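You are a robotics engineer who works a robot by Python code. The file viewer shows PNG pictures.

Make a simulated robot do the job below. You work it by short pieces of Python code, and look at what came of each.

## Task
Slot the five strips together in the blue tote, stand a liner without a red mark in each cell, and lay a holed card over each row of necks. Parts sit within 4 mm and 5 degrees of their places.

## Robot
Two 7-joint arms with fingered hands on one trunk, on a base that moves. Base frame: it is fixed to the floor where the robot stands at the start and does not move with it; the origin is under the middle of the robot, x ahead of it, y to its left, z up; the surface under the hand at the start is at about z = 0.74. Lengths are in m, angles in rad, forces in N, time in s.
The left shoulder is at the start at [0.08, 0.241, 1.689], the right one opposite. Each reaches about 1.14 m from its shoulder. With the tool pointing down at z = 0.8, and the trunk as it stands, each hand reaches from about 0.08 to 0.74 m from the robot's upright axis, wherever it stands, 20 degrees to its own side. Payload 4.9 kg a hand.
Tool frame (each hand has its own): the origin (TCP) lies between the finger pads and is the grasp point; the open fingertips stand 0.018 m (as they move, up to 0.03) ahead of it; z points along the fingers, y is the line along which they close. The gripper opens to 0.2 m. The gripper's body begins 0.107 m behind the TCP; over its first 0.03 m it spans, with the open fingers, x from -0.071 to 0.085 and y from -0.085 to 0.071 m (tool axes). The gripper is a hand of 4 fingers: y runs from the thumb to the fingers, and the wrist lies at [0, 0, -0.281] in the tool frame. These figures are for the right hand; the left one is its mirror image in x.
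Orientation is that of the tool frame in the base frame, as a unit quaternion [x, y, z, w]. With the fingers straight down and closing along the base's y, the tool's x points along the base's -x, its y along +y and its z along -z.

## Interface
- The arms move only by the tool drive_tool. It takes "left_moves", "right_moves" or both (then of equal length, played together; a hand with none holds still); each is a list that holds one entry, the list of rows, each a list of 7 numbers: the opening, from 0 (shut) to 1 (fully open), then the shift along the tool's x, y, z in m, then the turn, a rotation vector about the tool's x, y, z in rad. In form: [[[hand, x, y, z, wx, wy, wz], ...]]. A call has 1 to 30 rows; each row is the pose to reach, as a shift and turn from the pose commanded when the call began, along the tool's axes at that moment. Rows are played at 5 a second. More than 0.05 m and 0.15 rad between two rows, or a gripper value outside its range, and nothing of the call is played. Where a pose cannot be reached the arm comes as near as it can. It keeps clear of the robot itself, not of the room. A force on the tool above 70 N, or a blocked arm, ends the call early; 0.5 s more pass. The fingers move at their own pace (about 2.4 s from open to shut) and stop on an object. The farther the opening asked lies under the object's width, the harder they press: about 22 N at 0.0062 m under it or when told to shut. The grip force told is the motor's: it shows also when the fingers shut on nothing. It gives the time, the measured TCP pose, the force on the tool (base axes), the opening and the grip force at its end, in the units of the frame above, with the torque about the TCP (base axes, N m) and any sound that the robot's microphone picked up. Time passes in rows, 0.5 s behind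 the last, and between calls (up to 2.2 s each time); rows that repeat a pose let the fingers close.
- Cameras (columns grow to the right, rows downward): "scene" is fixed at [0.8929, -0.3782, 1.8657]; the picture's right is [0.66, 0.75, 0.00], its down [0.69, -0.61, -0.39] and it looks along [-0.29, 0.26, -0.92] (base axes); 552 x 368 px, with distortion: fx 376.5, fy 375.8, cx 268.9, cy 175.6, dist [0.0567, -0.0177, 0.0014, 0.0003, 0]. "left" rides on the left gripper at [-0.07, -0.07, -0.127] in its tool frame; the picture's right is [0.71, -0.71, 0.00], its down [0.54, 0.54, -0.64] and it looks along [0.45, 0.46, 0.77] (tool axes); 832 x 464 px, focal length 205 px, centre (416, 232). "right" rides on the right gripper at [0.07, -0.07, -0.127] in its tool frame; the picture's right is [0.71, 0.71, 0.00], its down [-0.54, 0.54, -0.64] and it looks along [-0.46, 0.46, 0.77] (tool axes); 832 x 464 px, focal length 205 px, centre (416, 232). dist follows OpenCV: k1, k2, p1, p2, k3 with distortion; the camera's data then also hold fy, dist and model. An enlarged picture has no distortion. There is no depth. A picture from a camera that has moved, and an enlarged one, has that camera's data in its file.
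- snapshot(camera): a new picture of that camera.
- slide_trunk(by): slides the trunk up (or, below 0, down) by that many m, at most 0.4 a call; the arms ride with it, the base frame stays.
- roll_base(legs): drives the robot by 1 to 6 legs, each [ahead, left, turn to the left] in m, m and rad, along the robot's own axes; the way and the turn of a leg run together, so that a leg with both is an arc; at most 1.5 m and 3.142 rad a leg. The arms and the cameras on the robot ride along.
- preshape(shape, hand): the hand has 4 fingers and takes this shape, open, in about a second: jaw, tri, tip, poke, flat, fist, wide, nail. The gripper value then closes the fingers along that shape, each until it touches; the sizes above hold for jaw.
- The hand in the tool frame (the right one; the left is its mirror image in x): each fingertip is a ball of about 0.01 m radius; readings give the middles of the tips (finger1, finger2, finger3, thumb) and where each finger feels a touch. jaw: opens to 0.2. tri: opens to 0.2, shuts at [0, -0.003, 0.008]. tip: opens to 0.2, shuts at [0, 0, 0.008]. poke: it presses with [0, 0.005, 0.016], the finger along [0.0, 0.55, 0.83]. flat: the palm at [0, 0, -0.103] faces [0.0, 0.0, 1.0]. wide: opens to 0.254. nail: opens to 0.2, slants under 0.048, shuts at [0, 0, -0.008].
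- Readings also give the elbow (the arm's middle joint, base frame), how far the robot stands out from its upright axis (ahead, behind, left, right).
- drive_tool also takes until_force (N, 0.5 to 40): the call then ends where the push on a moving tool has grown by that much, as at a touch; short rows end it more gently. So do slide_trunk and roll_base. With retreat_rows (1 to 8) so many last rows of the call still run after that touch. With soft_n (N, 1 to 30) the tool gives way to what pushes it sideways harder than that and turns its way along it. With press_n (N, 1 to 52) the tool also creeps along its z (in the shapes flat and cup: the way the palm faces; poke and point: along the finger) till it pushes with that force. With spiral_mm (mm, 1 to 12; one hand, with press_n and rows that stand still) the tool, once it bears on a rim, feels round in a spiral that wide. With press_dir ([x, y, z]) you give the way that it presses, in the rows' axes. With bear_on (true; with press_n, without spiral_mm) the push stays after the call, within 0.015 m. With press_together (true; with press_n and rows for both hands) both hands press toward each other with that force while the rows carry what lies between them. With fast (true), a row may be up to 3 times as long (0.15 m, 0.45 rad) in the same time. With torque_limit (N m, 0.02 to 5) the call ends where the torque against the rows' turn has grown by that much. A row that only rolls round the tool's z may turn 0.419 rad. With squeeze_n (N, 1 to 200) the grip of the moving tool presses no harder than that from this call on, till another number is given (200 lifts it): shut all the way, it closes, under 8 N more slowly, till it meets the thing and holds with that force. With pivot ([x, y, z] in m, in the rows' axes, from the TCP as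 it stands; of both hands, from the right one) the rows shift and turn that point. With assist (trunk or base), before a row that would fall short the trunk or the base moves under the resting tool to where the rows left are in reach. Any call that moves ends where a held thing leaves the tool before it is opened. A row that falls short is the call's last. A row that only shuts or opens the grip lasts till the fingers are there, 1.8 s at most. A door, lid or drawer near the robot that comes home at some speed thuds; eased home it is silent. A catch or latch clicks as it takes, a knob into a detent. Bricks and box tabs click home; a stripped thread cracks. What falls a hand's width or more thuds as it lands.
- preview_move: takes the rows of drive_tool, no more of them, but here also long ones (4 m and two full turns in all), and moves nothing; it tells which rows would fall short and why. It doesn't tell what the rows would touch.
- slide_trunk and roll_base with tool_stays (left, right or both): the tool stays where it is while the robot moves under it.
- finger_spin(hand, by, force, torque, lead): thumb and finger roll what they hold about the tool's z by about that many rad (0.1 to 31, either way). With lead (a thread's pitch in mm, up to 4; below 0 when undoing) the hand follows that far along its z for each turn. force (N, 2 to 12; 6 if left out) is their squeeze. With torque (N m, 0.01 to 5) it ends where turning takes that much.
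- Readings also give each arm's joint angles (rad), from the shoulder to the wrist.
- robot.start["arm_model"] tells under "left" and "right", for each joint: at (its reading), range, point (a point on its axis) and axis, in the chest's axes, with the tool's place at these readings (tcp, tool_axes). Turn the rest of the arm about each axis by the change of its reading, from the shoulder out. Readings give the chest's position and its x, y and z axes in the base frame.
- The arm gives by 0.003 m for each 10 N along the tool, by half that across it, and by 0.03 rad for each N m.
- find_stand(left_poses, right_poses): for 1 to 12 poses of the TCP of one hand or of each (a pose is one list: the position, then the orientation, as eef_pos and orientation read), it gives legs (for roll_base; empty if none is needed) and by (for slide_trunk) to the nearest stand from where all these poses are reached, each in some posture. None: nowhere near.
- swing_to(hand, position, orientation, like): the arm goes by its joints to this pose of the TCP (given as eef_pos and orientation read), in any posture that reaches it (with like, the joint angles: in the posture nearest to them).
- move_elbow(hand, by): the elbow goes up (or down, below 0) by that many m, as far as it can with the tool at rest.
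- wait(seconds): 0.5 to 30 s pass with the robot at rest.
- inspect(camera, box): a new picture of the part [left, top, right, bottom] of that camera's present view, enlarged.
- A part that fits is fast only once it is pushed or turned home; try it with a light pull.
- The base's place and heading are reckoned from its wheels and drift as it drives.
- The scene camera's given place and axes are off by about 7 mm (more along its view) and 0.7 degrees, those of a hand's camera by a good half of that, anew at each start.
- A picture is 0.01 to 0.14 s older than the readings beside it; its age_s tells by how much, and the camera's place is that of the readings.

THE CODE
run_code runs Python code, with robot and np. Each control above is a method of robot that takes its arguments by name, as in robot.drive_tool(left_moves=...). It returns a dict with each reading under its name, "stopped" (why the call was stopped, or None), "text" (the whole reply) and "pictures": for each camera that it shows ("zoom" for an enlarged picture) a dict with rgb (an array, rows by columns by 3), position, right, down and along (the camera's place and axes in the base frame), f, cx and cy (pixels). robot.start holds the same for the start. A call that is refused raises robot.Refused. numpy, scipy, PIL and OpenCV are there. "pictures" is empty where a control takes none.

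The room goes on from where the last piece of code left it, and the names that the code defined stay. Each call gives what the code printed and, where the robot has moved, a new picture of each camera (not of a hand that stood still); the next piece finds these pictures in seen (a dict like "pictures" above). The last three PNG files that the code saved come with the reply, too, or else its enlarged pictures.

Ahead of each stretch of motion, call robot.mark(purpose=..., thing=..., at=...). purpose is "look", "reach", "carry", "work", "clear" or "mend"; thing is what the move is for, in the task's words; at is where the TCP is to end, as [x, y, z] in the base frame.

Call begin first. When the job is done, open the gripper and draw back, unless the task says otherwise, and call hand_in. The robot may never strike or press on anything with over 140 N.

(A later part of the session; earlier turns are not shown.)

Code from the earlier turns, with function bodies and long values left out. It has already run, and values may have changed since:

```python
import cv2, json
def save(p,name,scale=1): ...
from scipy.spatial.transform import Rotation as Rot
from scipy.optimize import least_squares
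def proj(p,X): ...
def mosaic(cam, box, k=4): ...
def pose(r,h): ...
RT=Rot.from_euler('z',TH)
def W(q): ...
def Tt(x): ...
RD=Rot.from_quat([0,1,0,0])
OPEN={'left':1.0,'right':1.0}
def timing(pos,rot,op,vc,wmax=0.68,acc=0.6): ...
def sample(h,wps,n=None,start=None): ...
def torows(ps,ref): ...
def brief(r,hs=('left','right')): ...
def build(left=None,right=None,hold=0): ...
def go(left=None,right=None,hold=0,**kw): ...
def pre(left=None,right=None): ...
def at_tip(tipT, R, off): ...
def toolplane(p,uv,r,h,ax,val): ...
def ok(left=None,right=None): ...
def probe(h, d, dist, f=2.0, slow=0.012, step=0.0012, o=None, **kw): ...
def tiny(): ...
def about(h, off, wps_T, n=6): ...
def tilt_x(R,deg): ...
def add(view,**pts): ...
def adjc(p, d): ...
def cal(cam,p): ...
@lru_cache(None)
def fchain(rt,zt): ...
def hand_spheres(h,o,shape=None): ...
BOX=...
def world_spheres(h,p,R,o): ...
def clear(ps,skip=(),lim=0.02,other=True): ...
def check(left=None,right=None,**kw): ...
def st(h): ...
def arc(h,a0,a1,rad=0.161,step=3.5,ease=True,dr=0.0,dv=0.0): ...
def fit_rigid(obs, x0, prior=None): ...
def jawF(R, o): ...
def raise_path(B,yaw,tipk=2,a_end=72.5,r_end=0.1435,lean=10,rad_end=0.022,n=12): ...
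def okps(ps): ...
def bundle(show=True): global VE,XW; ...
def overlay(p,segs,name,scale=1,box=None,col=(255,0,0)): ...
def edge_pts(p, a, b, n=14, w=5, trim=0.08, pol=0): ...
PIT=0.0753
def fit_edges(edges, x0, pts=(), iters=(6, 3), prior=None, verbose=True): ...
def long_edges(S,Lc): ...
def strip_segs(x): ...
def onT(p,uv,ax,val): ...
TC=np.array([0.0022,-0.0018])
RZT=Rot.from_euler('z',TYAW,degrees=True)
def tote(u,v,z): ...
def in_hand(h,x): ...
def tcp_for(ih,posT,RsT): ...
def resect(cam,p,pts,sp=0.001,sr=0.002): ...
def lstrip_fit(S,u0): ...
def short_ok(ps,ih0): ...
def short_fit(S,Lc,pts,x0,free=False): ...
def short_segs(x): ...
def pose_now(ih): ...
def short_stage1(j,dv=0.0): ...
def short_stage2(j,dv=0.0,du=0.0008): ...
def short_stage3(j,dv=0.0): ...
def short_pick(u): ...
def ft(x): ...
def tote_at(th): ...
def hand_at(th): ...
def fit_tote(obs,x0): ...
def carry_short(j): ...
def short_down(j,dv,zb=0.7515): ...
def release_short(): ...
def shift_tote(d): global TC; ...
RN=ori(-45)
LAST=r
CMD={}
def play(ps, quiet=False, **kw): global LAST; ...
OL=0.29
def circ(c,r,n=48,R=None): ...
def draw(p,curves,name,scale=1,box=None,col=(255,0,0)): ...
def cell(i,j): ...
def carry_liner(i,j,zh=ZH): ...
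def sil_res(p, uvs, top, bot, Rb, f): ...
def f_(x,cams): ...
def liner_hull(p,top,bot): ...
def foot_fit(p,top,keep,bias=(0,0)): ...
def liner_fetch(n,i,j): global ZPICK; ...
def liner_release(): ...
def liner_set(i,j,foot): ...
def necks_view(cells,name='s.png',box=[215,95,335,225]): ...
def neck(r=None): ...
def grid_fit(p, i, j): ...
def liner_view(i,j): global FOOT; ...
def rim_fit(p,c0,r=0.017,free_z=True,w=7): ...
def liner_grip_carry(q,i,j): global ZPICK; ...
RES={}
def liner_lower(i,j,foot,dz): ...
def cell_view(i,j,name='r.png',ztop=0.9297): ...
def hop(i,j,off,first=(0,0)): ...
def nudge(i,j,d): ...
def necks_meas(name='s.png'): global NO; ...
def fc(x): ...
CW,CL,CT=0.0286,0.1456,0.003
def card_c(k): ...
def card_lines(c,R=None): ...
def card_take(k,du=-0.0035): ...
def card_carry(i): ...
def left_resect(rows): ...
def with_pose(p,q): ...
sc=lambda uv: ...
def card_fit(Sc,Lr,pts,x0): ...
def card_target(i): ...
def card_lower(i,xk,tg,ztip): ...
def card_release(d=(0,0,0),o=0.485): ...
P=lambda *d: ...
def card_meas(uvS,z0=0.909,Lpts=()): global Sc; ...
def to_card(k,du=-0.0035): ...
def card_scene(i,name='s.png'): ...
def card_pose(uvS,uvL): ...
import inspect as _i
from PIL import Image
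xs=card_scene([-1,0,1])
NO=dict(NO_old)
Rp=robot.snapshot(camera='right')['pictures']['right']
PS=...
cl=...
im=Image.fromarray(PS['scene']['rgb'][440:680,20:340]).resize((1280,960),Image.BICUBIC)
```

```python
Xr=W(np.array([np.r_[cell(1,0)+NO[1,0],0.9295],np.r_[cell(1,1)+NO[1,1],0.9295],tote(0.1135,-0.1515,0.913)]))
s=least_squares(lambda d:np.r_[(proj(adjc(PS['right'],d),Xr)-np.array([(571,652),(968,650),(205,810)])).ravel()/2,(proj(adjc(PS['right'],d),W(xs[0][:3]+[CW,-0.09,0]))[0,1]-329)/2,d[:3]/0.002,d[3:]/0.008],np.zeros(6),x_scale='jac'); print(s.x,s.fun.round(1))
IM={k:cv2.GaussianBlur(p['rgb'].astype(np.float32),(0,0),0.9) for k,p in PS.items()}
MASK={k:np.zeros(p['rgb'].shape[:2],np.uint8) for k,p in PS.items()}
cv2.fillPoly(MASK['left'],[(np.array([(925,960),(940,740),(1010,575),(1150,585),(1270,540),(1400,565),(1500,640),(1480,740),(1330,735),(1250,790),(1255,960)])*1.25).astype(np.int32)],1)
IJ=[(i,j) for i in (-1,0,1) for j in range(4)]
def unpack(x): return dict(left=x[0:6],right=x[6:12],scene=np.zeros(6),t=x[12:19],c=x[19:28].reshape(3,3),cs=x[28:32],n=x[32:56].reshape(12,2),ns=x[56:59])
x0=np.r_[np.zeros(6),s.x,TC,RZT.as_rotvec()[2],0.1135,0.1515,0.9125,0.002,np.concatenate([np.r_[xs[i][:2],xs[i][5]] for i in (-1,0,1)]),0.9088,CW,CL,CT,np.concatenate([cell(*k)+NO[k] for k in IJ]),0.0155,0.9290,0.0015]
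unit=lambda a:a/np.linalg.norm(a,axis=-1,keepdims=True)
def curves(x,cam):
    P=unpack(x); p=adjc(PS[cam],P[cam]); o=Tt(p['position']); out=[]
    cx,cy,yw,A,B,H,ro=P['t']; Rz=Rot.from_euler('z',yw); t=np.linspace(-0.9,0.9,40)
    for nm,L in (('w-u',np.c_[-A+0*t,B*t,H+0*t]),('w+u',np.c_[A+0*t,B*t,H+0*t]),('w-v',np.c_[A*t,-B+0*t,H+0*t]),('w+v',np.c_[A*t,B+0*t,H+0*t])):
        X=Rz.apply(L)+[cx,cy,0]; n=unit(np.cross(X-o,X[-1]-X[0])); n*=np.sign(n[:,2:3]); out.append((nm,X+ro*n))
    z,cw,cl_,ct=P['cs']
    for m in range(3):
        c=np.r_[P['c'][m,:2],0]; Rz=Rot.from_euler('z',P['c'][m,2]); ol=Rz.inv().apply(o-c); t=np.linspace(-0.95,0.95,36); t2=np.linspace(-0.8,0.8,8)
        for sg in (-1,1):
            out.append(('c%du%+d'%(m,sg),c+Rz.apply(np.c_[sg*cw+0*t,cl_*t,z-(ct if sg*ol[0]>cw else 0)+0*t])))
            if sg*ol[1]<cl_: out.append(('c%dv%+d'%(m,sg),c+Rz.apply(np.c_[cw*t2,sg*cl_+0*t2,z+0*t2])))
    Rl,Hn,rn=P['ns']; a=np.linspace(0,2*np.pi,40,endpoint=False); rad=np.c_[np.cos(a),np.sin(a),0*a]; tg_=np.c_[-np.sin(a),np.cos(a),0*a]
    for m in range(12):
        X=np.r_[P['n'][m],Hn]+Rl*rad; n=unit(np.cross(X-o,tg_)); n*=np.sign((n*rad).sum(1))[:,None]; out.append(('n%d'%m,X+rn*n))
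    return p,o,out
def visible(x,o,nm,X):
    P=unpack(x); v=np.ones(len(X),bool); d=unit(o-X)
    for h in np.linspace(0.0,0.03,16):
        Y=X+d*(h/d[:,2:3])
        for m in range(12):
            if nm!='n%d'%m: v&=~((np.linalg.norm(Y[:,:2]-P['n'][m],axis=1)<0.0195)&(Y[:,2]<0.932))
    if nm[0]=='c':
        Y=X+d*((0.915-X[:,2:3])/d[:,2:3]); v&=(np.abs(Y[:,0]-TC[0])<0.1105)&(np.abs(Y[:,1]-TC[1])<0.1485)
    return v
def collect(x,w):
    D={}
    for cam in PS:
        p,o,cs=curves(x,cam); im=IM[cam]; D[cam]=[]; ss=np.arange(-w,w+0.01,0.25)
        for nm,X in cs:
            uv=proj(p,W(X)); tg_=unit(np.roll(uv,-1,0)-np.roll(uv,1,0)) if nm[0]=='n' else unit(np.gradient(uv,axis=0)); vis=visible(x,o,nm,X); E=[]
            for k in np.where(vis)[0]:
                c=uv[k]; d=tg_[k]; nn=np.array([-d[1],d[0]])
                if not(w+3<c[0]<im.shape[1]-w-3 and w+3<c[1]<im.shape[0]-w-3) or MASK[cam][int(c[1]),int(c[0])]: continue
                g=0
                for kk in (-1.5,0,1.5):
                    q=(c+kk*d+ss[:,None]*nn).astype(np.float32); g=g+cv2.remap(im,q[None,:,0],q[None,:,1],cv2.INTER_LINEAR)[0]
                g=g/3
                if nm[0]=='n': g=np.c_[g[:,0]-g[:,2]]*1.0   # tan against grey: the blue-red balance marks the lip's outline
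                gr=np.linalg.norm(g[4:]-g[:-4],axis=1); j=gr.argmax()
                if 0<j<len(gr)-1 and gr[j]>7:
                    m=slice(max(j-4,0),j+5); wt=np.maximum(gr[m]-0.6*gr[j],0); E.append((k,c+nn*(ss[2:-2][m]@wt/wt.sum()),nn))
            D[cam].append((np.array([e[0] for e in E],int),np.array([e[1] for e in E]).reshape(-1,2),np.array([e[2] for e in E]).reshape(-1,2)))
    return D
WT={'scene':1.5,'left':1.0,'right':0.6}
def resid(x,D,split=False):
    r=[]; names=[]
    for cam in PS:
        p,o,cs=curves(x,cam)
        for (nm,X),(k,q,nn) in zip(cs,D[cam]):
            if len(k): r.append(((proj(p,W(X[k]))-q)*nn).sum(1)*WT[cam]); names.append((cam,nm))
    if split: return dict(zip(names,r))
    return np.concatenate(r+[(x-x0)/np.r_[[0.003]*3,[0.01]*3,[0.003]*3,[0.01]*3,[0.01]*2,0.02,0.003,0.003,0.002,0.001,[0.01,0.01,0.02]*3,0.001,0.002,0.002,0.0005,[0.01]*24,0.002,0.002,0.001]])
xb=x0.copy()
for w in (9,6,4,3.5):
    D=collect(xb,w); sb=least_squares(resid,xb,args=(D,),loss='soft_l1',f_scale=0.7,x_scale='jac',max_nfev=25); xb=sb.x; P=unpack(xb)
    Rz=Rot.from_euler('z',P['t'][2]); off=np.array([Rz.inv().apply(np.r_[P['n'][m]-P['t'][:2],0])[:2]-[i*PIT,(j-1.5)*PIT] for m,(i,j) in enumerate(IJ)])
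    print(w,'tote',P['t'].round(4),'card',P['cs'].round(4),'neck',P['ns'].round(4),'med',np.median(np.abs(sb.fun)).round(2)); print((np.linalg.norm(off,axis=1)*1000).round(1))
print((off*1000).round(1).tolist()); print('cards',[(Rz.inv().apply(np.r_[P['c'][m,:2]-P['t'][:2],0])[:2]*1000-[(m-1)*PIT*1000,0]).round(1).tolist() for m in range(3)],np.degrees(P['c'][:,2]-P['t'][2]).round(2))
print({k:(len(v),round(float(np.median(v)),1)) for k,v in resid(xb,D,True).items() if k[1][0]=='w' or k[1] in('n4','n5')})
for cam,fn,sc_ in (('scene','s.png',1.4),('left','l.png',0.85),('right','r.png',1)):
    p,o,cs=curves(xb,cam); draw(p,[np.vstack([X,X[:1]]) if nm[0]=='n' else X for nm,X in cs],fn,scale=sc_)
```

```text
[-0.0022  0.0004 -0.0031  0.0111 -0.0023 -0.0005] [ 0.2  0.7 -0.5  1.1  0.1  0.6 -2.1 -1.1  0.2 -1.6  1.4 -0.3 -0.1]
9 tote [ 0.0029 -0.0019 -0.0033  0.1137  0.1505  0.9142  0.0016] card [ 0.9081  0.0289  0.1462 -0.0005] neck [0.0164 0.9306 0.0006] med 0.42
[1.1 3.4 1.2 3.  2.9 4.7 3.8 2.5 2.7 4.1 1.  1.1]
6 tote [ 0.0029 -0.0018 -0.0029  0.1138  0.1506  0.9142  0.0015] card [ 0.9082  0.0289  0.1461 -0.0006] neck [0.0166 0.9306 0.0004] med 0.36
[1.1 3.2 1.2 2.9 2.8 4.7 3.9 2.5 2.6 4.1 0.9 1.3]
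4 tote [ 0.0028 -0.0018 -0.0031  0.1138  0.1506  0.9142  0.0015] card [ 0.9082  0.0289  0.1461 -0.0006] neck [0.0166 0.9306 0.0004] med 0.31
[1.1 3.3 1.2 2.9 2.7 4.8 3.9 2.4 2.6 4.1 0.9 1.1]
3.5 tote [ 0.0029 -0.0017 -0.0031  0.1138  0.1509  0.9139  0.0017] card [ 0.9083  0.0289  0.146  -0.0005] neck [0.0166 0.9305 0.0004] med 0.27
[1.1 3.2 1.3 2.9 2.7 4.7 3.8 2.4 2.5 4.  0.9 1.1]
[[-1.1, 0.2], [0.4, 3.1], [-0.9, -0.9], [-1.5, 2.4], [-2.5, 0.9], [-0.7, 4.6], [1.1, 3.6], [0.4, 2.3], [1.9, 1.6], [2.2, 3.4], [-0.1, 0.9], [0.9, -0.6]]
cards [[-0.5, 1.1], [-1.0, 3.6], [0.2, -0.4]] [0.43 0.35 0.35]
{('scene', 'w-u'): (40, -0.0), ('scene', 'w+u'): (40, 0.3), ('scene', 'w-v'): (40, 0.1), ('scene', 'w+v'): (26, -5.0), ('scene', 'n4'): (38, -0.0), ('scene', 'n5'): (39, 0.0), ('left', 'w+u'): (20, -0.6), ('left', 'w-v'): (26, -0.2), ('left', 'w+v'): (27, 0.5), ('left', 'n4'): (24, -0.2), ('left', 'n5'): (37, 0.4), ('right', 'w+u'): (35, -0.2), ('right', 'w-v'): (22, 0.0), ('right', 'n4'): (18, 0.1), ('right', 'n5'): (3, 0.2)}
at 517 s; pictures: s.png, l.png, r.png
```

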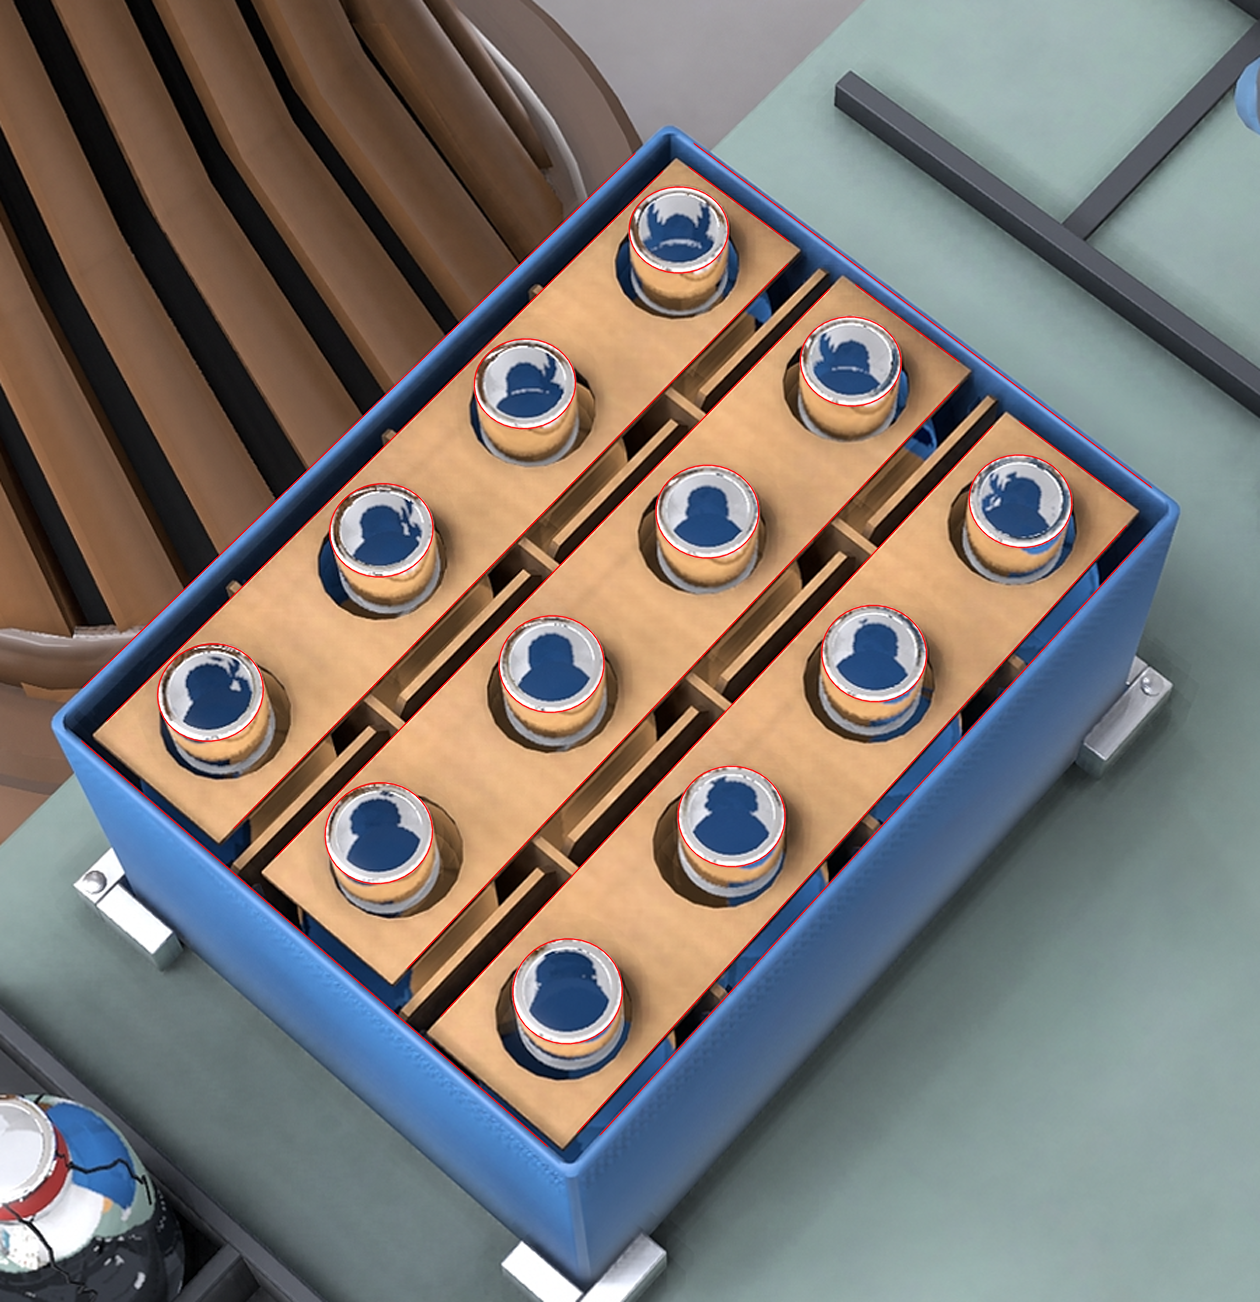

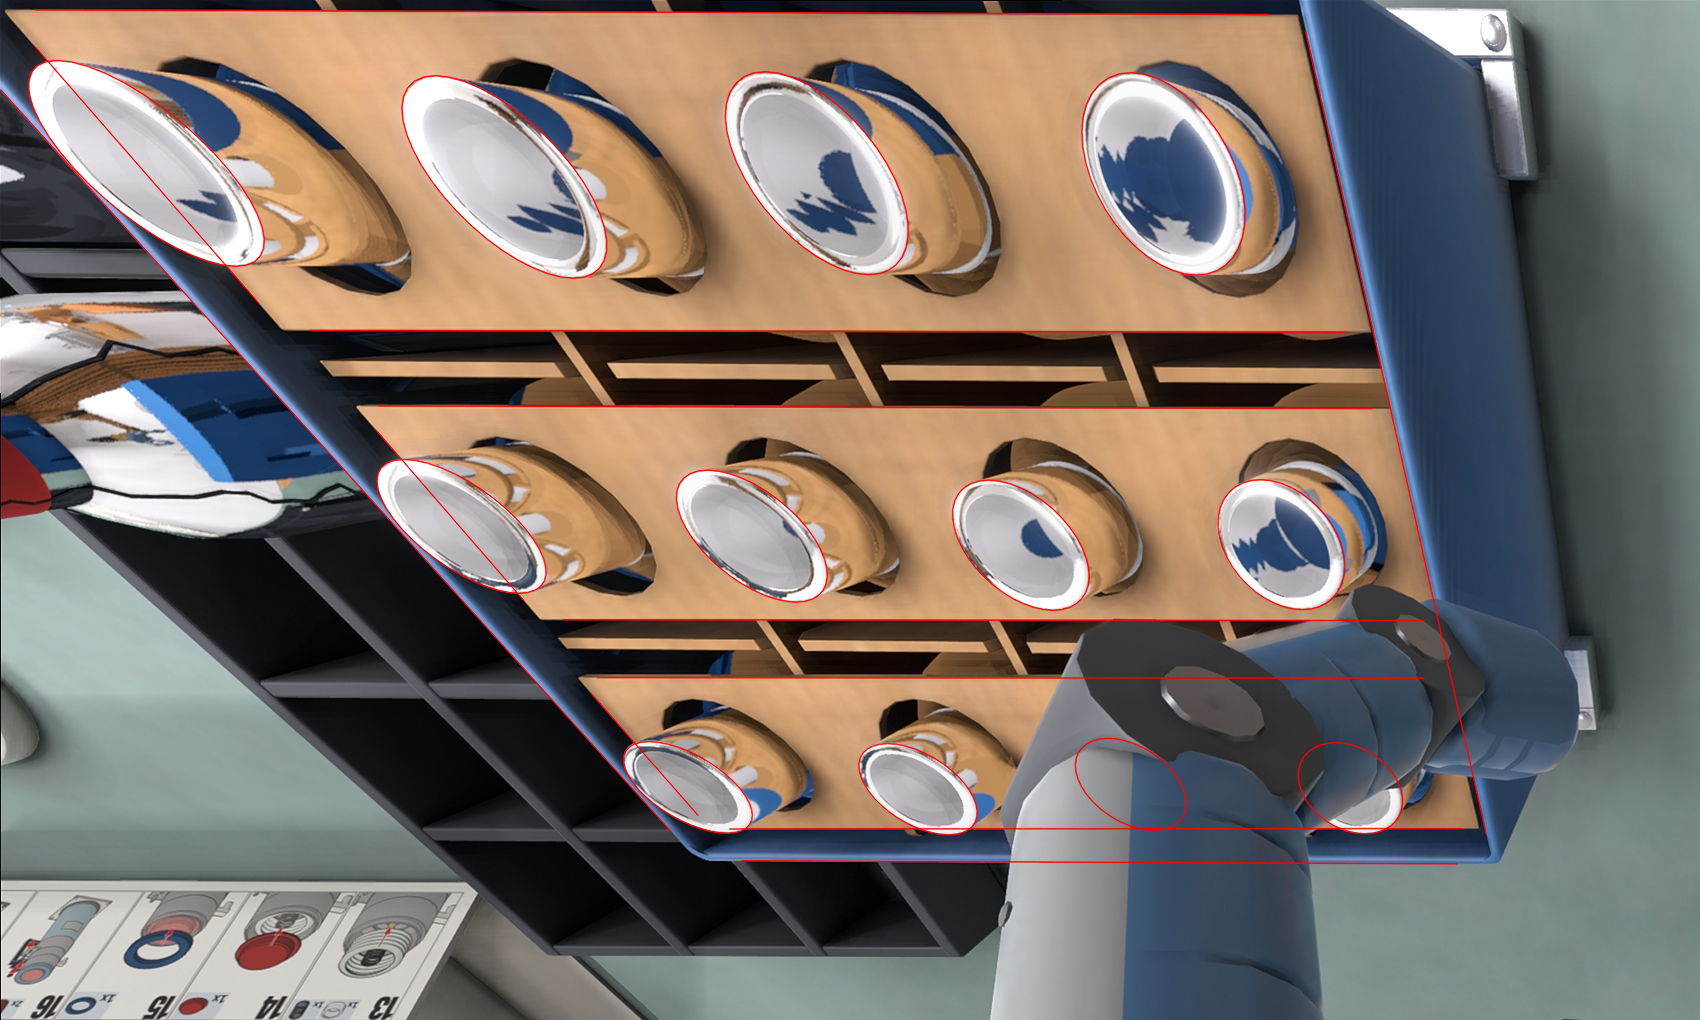

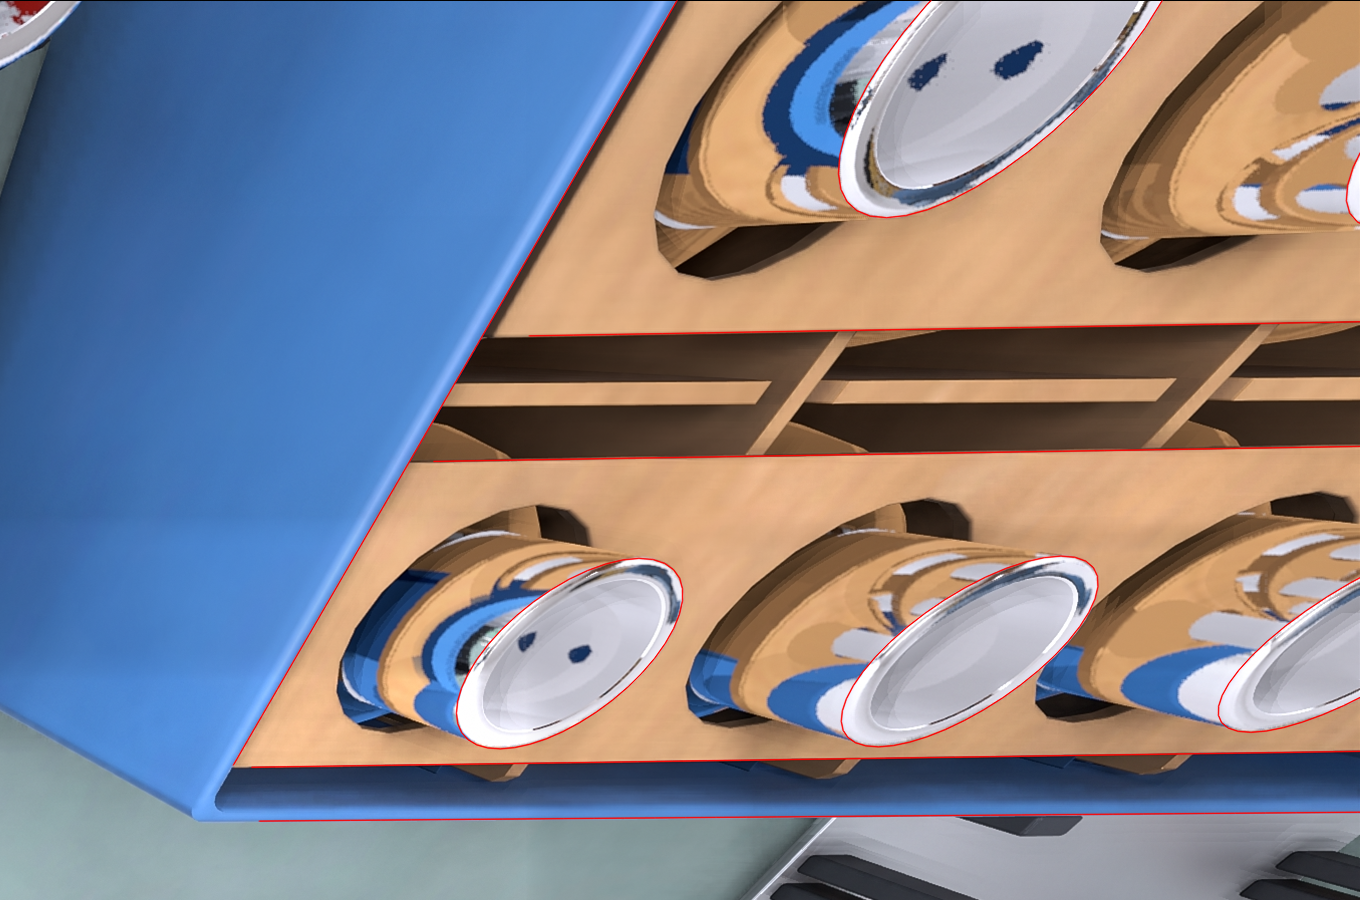

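```python
src=_i.getsource(collect).replace("gr=np.linalg.norm(g[4:]-g[:-4],axis=1); j","g=np.c_[np.clip(g[:,2]-g[:,0]-15,0,None)] if nm[0]=='w' else g\n                gr=np.linalg.norm(g[4:]-g[:-4],axis=1); j").replace("gr[j]>7","gr[j]>(4 if nm[0]=='w' else 7)")
exec(src)
xb2=xb.copy(); xb2[13]=-0.0006; xb2[16]=0.152
for w in (7,5,4,3.5):
    D=collect(xb2,w); sb=least_squares(resid,xb2,args=(D,),loss='soft_l1',f_scale=0.7,x_scale='jac',max_nfev=25); xb2=sb.x; P=unpack(xb2)
    Rz=Rot.from_euler('z',P['t'][2]); off=np.array([Rz.inv().apply(np.r_[P['n'][m]-P['t'][:2],0])[:2]-[i*PIT,(j-1.5)*PIT] for m,(i,j) in enumerate(IJ)])
    print(w,'tote',P['t'].round(4),'card',P['cs'].round(4),'neck',P['ns'].round(4),'med',np.median(np.abs(sb.fun)).round(2)); print((np.linalg.norm(off,axis=1)*1000).round(1))
print((off*1000).round(1).tolist()); print('cards',[(Rz.inv().apply(np.r_[P['c'][m,:2]-P['t'][:2],0])[:2]*1000-[(m-1)*PIT*1000,0]).round(1).tolist() for m in range(3)],np.degrees(P['c'][:,2]-P['t'][2]).round(2))
print({k:(len(v),round(float(np.median(v)),1),round(float(np.std(v)),1)) for k,v in resid(xb2,D,True).items() if k[1][0]=='w'})
tf=lambda u,v,z: Rz.apply([u,v,z])+np.r_[P['t'][:2],0]
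SL=[np.array([tf(a_*PIT/2+e,-0.148,0.9052),tf(a_*PIT/2+e,0.148,0.9052)]) for a_ in (-1,1) for e in (-0.0015,0.0015)]+[np.array([tf(-0.11,b_*PIT+e,0.9052),tf(0.11,b_*PIT+e,0.9052)]) for b_ in (-1,0,1) for e in (-0.0015,0.0015)]
for cam,fn,sc_ in (('scene','s.png',1.6),('left','l.png',0.85),('right','r.png',1)):
    p,o,cs=curves(xb2,cam); draw(p,[X for nm,X in cs if nm[0]=='w']+SL,fn,scale=sc_)
```

```text
7 tote [ 0.0031 -0.0013 -0.0027  0.1137  0.1515  0.9136  0.0019] card [ 0.9083  0.0289  0.146  -0.0006] neck [0.0166 0.9304 0.0004] med 0.28
[1.4 2.7 1.7 2.8 2.9 4.3 3.4 2.1 2.  3.6 0.5 1.4]
5 tote [ 0.0032 -0.0014 -0.0024  0.1137  0.1515  0.9134  0.002 ] card [ 0.9084  0.0289  0.1459 -0.0005] neck [0.0166 0.9304 0.0004] med 0.29
[1.5 2.9 1.5 3.  3.  4.4 3.6 2.3 2.1 3.6 0.6 1.3]
4 tote [ 0.0032 -0.0014 -0.0025  0.1137  0.1516  0.9134  0.002 ] card [ 0.9084  0.0289  0.1459 -0.0006] neck [0.0165 0.9304 0.0005] med 0.28
[1.4 2.9 1.5 3.  3.  4.4 3.6 2.3 2.1 3.7 0.6 1.2]
3.5 tote [ 0.0032 -0.0014 -0.0026  0.1137  0.1516  0.9134  0.002 ] card [ 0.9084  0.0289  0.1459 -0.0006] neck [0.0165 0.9304 0.0005] med 0.27
[1.4 3.  1.5 3.  3.  4.4 3.6 2.3 2.1 3.7 0.7 1.2]
[[-1.4, -0.1], [0.1, 3.0], [-1.2, -1.0], [-1.7, 2.5], [-2.9, 0.5], [-0.9, 4.3], [0.9, 3.5], [0.2, 2.3], [1.7, 1.2], [2.0, 3.1], [-0.3, 0.6], [0.8, -0.8]]
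cards [[-0.8, 0.9], [-1.2, 3.3], [0.0, -0.7]] [0.39 0.33 0.33]
{('scene', 'w-u'): (40, -0.1, 0.3), ('scene', 'w+u'): (39, -0.1, 0.9), ('scene', 'w-v'): (34, 0.1, 0.6), ('scene', 'w+v'): (40, 0.2, 0.2), ('left', 'w+u'): (22, 0.0, 0.1), ('left', 'w-v'): (27, -0.0, 0.2), ('left', 'w+v'): (27, -0.3, 0.5), ('right', 'w+u'): (36, 0.1, 0.1), ('right', 'w-v'): (22, 0.0, 0.2)}
at 517 s; pictures: s.png, l.png, r.png
```

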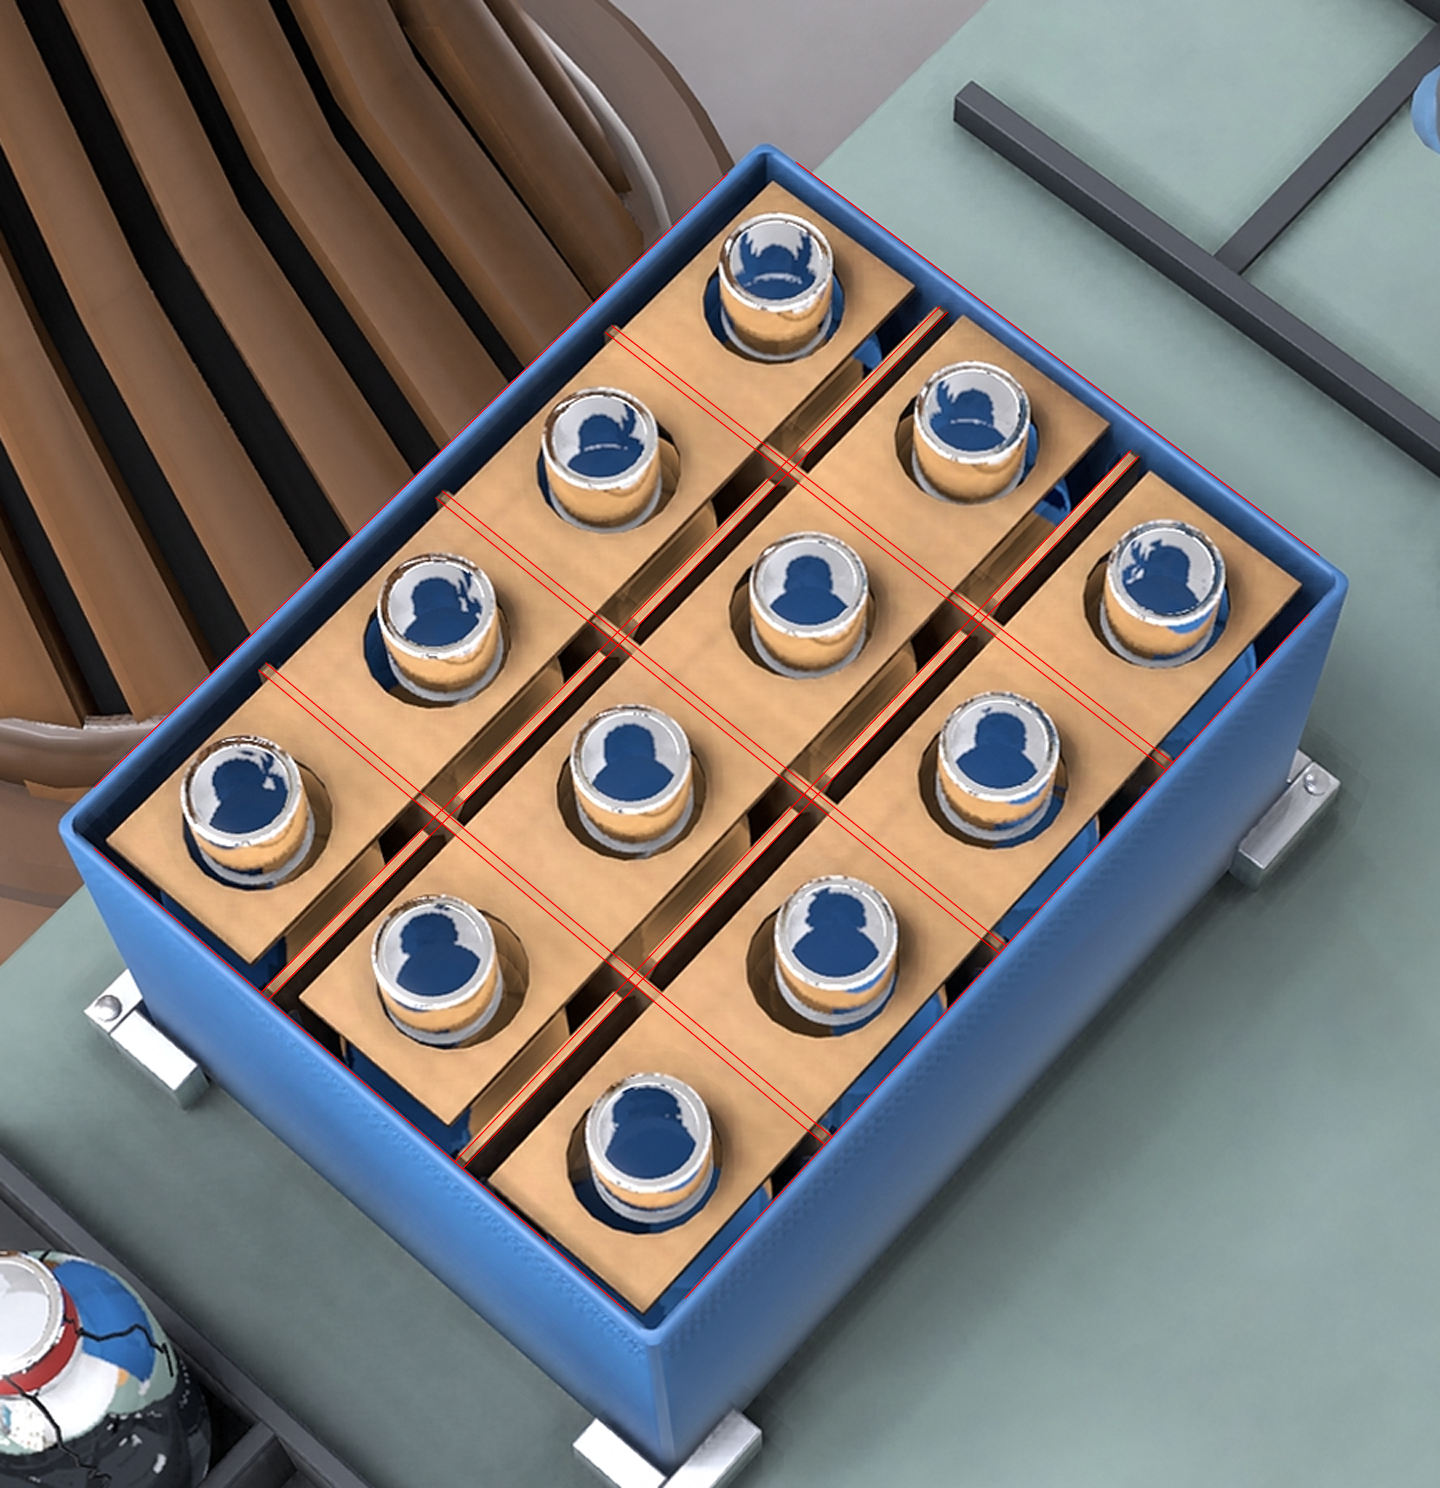

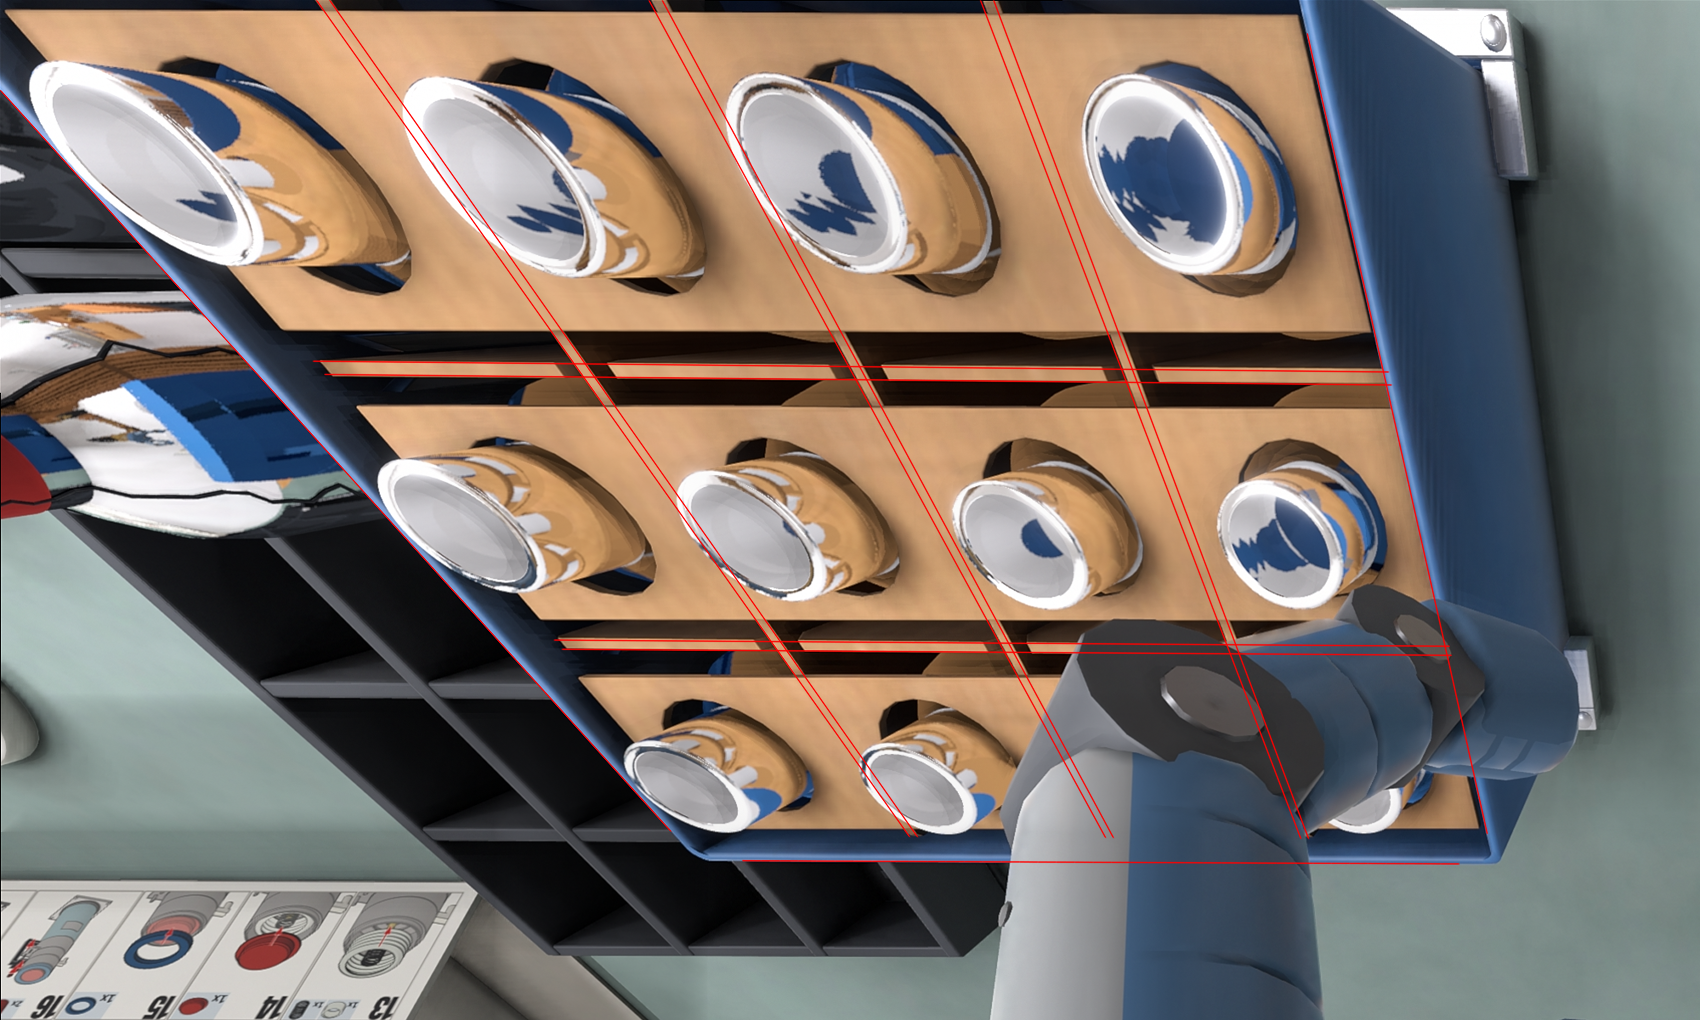

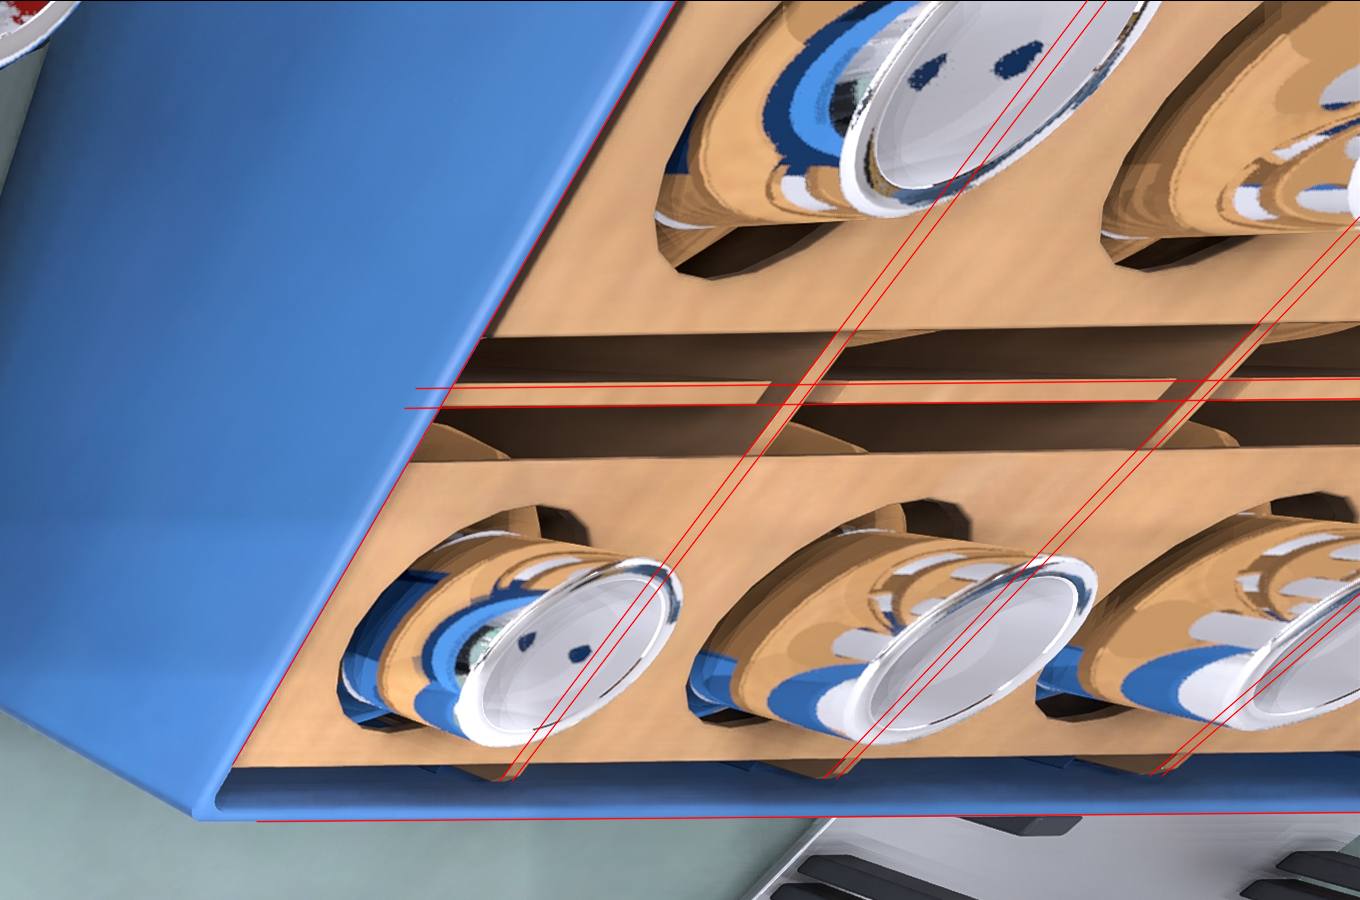

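```python
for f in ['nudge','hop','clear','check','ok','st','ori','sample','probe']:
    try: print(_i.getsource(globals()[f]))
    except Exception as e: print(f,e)
st('right'); print(OPEN)
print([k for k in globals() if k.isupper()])
```

```text
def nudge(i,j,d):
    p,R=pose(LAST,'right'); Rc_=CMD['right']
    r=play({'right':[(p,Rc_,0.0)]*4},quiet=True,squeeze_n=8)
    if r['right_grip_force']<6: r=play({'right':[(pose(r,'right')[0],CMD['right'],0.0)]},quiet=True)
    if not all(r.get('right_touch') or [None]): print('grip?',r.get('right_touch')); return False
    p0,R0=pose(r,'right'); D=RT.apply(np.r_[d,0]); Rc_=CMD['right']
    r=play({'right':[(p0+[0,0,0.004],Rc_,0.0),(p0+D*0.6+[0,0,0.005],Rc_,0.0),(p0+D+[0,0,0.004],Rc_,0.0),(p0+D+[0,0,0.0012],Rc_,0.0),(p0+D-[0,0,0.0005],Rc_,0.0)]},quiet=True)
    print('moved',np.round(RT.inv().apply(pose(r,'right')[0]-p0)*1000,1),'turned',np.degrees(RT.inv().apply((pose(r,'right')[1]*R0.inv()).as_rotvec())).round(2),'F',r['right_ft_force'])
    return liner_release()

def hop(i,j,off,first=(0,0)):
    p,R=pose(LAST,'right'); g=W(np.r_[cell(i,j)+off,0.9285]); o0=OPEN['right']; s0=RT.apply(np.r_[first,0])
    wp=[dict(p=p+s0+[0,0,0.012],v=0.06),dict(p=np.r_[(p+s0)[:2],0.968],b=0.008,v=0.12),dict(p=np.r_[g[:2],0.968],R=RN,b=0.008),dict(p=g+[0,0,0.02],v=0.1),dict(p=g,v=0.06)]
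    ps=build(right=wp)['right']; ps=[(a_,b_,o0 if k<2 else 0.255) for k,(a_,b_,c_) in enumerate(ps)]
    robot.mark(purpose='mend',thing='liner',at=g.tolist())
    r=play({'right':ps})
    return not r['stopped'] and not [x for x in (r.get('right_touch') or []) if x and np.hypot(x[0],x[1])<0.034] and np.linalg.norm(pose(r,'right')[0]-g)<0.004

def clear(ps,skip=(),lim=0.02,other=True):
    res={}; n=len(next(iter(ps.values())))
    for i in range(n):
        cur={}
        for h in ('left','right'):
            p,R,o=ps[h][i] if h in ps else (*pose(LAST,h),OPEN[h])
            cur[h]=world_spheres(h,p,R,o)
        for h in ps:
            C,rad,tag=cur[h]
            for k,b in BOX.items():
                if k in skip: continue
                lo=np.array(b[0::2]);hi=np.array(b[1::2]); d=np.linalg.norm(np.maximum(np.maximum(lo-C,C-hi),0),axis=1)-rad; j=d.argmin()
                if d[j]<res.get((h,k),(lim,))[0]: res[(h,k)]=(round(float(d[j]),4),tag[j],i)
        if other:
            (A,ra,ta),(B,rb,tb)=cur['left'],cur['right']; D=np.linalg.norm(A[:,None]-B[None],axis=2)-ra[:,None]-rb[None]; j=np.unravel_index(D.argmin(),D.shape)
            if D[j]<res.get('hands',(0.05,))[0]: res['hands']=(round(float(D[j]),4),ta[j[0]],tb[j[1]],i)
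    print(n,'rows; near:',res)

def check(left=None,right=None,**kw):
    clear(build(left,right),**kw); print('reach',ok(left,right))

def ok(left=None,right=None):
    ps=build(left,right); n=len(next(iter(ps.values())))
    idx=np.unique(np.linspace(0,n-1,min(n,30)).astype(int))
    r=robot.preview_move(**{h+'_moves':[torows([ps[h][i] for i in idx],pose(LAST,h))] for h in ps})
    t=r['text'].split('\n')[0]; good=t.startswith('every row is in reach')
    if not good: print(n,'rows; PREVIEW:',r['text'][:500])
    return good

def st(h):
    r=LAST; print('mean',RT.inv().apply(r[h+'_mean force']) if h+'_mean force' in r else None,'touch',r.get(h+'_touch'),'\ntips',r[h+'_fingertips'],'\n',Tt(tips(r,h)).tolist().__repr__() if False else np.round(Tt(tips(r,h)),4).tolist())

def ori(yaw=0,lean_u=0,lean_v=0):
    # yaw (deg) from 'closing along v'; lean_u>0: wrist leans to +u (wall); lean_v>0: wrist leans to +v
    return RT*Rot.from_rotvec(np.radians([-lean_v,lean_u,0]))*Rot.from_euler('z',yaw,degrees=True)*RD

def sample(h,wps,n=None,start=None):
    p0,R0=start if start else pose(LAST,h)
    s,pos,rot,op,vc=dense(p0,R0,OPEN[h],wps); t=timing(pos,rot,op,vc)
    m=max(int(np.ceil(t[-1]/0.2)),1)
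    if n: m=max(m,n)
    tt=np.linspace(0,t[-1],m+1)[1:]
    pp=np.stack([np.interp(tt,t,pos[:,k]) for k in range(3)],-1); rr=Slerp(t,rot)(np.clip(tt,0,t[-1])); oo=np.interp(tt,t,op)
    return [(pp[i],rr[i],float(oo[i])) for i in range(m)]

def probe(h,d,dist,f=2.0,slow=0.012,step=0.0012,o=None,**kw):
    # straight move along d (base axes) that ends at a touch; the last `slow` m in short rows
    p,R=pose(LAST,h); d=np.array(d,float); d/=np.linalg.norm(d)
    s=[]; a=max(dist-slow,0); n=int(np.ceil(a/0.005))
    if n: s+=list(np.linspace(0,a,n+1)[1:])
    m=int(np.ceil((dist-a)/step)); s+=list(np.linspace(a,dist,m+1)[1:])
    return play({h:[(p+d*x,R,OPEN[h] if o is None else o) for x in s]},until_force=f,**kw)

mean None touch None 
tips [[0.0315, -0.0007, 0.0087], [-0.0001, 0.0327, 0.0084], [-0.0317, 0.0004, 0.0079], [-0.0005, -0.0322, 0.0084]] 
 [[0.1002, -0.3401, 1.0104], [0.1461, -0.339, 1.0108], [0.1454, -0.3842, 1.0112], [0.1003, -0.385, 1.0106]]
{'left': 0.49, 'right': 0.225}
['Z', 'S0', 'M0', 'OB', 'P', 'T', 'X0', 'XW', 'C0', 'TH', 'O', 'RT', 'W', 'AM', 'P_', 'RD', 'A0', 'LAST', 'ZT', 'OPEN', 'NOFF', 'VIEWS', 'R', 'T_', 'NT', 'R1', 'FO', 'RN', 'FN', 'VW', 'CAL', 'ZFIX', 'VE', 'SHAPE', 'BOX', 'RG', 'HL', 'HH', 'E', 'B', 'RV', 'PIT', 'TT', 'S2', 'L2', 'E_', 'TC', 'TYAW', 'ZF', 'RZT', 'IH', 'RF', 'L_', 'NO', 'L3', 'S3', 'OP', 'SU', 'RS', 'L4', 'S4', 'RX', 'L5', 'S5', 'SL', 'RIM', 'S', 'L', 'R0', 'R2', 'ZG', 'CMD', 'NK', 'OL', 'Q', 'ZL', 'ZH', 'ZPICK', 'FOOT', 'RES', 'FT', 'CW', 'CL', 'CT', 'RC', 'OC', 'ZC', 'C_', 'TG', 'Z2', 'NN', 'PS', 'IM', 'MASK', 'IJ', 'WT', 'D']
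at 517 s; pictures: none, as the robot has not moved
```

```python
print('OL',OL, 'RN',np.degrees((RT.inv()*RN*RD.inv()).as_rotvec()).round(2), 'cur',np.degrees((RT.inv()*pose(LAST,'right')[1]*RD.inv()).as_rotvec()).round(2),'cmd',np.degrees((RT.inv()*CMD['right']*RD.inv()).as_rotvec()).round(2))
print(FOOT, RES if len(str(RES))<1500 else '')
TC_old,RZT_old=TC.copy(),RZT
TC=P['t'][:2].copy(); RZT=Rot.from_euler('z',P['t'][2]); NO={k:P['n'][m]-cell(*k) for m,k in enumerate(IJ)}
print({k:np.round(v*1000,1).tolist() for k,v in NO.items()})
XB=xb2.copy()
BOX['cards']=[-0.105,0.11,-0.15,0.148,0.7,0.9086]
p,R=pose(LAST,'right'); g=W(np.r_[cell(0,1)+NO[0,1],0.9305])
wp=[dict(p=np.r_[g[:2],0.985],R=RN,b=0.025,v=0.25),dict(p=g+[0,0,0.024],v=0.08)]
check(right=wp)
```

```text
OL 0.29 RN [  0.   0. -45.] cur [  0.11  -0.12 -45.27] cmd [  0.07   0.09 -44.98]
[0.0042 0.003 ] {(-1, 1): array([-0.065 , -0.0419,  0.9297]), (0, 1): array([ 0.0026, -0.038 ,  0.9297]), (-1, 2): array([-0.0694,  0.0354,  0.9297]), (0, 2): array([0.0022, 0.0388, 0.9297]), (-1, 3): array([-0.0701,  0.1142,  0.9297]), (0, 3): array([0.0065, 0.1136, 0.9297])}
{(-1, 0): [-1.4, -0.1], (-1, 1): [0.1, 3.0], (-1, 2): [-1.2, -1.0], (-1, 3): [-1.7, 2.5], (0, 0): [-2.9, 0.5], (0, 1): [-0.9, 4.4], (0, 2): [0.9, 3.5], (0, 3): [0.2, 2.3], (1, 0): [1.7, 1.2], (1, 1): [2.0, 3.0], (1, 2): [-0.3, 0.6], (1, 3): [0.8, -0.8]}
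11 rows; near: {('right', 'necks'): (0.0052, 'tip0', 10)}
reach True
at 517 s; pictures: scene
```

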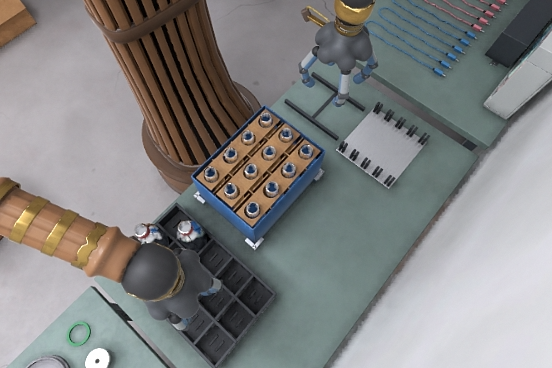

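```python
ps=build(right=wp)['right']; ps=[(a_,b_,0.255) for a_,b_,c_ in ps]
robot.mark(purpose='mend',thing='liner',at=g.tolist())
r=play({'right':ps}); st('right')
Rm=cal('right',mosaic('right',[170,0,670,310],3))
cl=[circ(np.r_[cell(*k)+NO[k],0.9304],0.017) for k in IJ]
for m in range(3): cl+=card_lines(np.r_[P['c'][m,:2],0.9084],Rot.from_euler('z',P['c'][m,2]))[:1]
draw(Rm,cl,'r.png')
```

```text
err mm [-0.9  2.5 -0.6]
  > right joints allow a turn about the tool's z of: [3.491, -3.665]
  > stops so far: 1, the hardest at 75 N
R t=519.6 T=[ 0.0013 -0.0322  0.9539] yaw=-45.27 lean(u,v)=(-0.05,-0.10) F=[0.8 0.5 0.3] w=0.0500 g=0.0 elb=[-0.18 -0.36  1.42] q6=-1.15 q7=0.40
mean None touch None 
tips [[0.0346, -0.0005, 0.0092], [-0.0004, 0.0346, 0.0079], [-0.0354, -0.0001, 0.0078], [-0.0004, -0.0353, 0.0078]] 
 [[-0.0234, -0.008, 0.9447], [0.0261, -0.0081, 0.9461], [0.0261, -0.0574, 0.9461], [-0.0235, -0.0573, 0.946]]
at 520 s; pictures: scene, right, r.png
```

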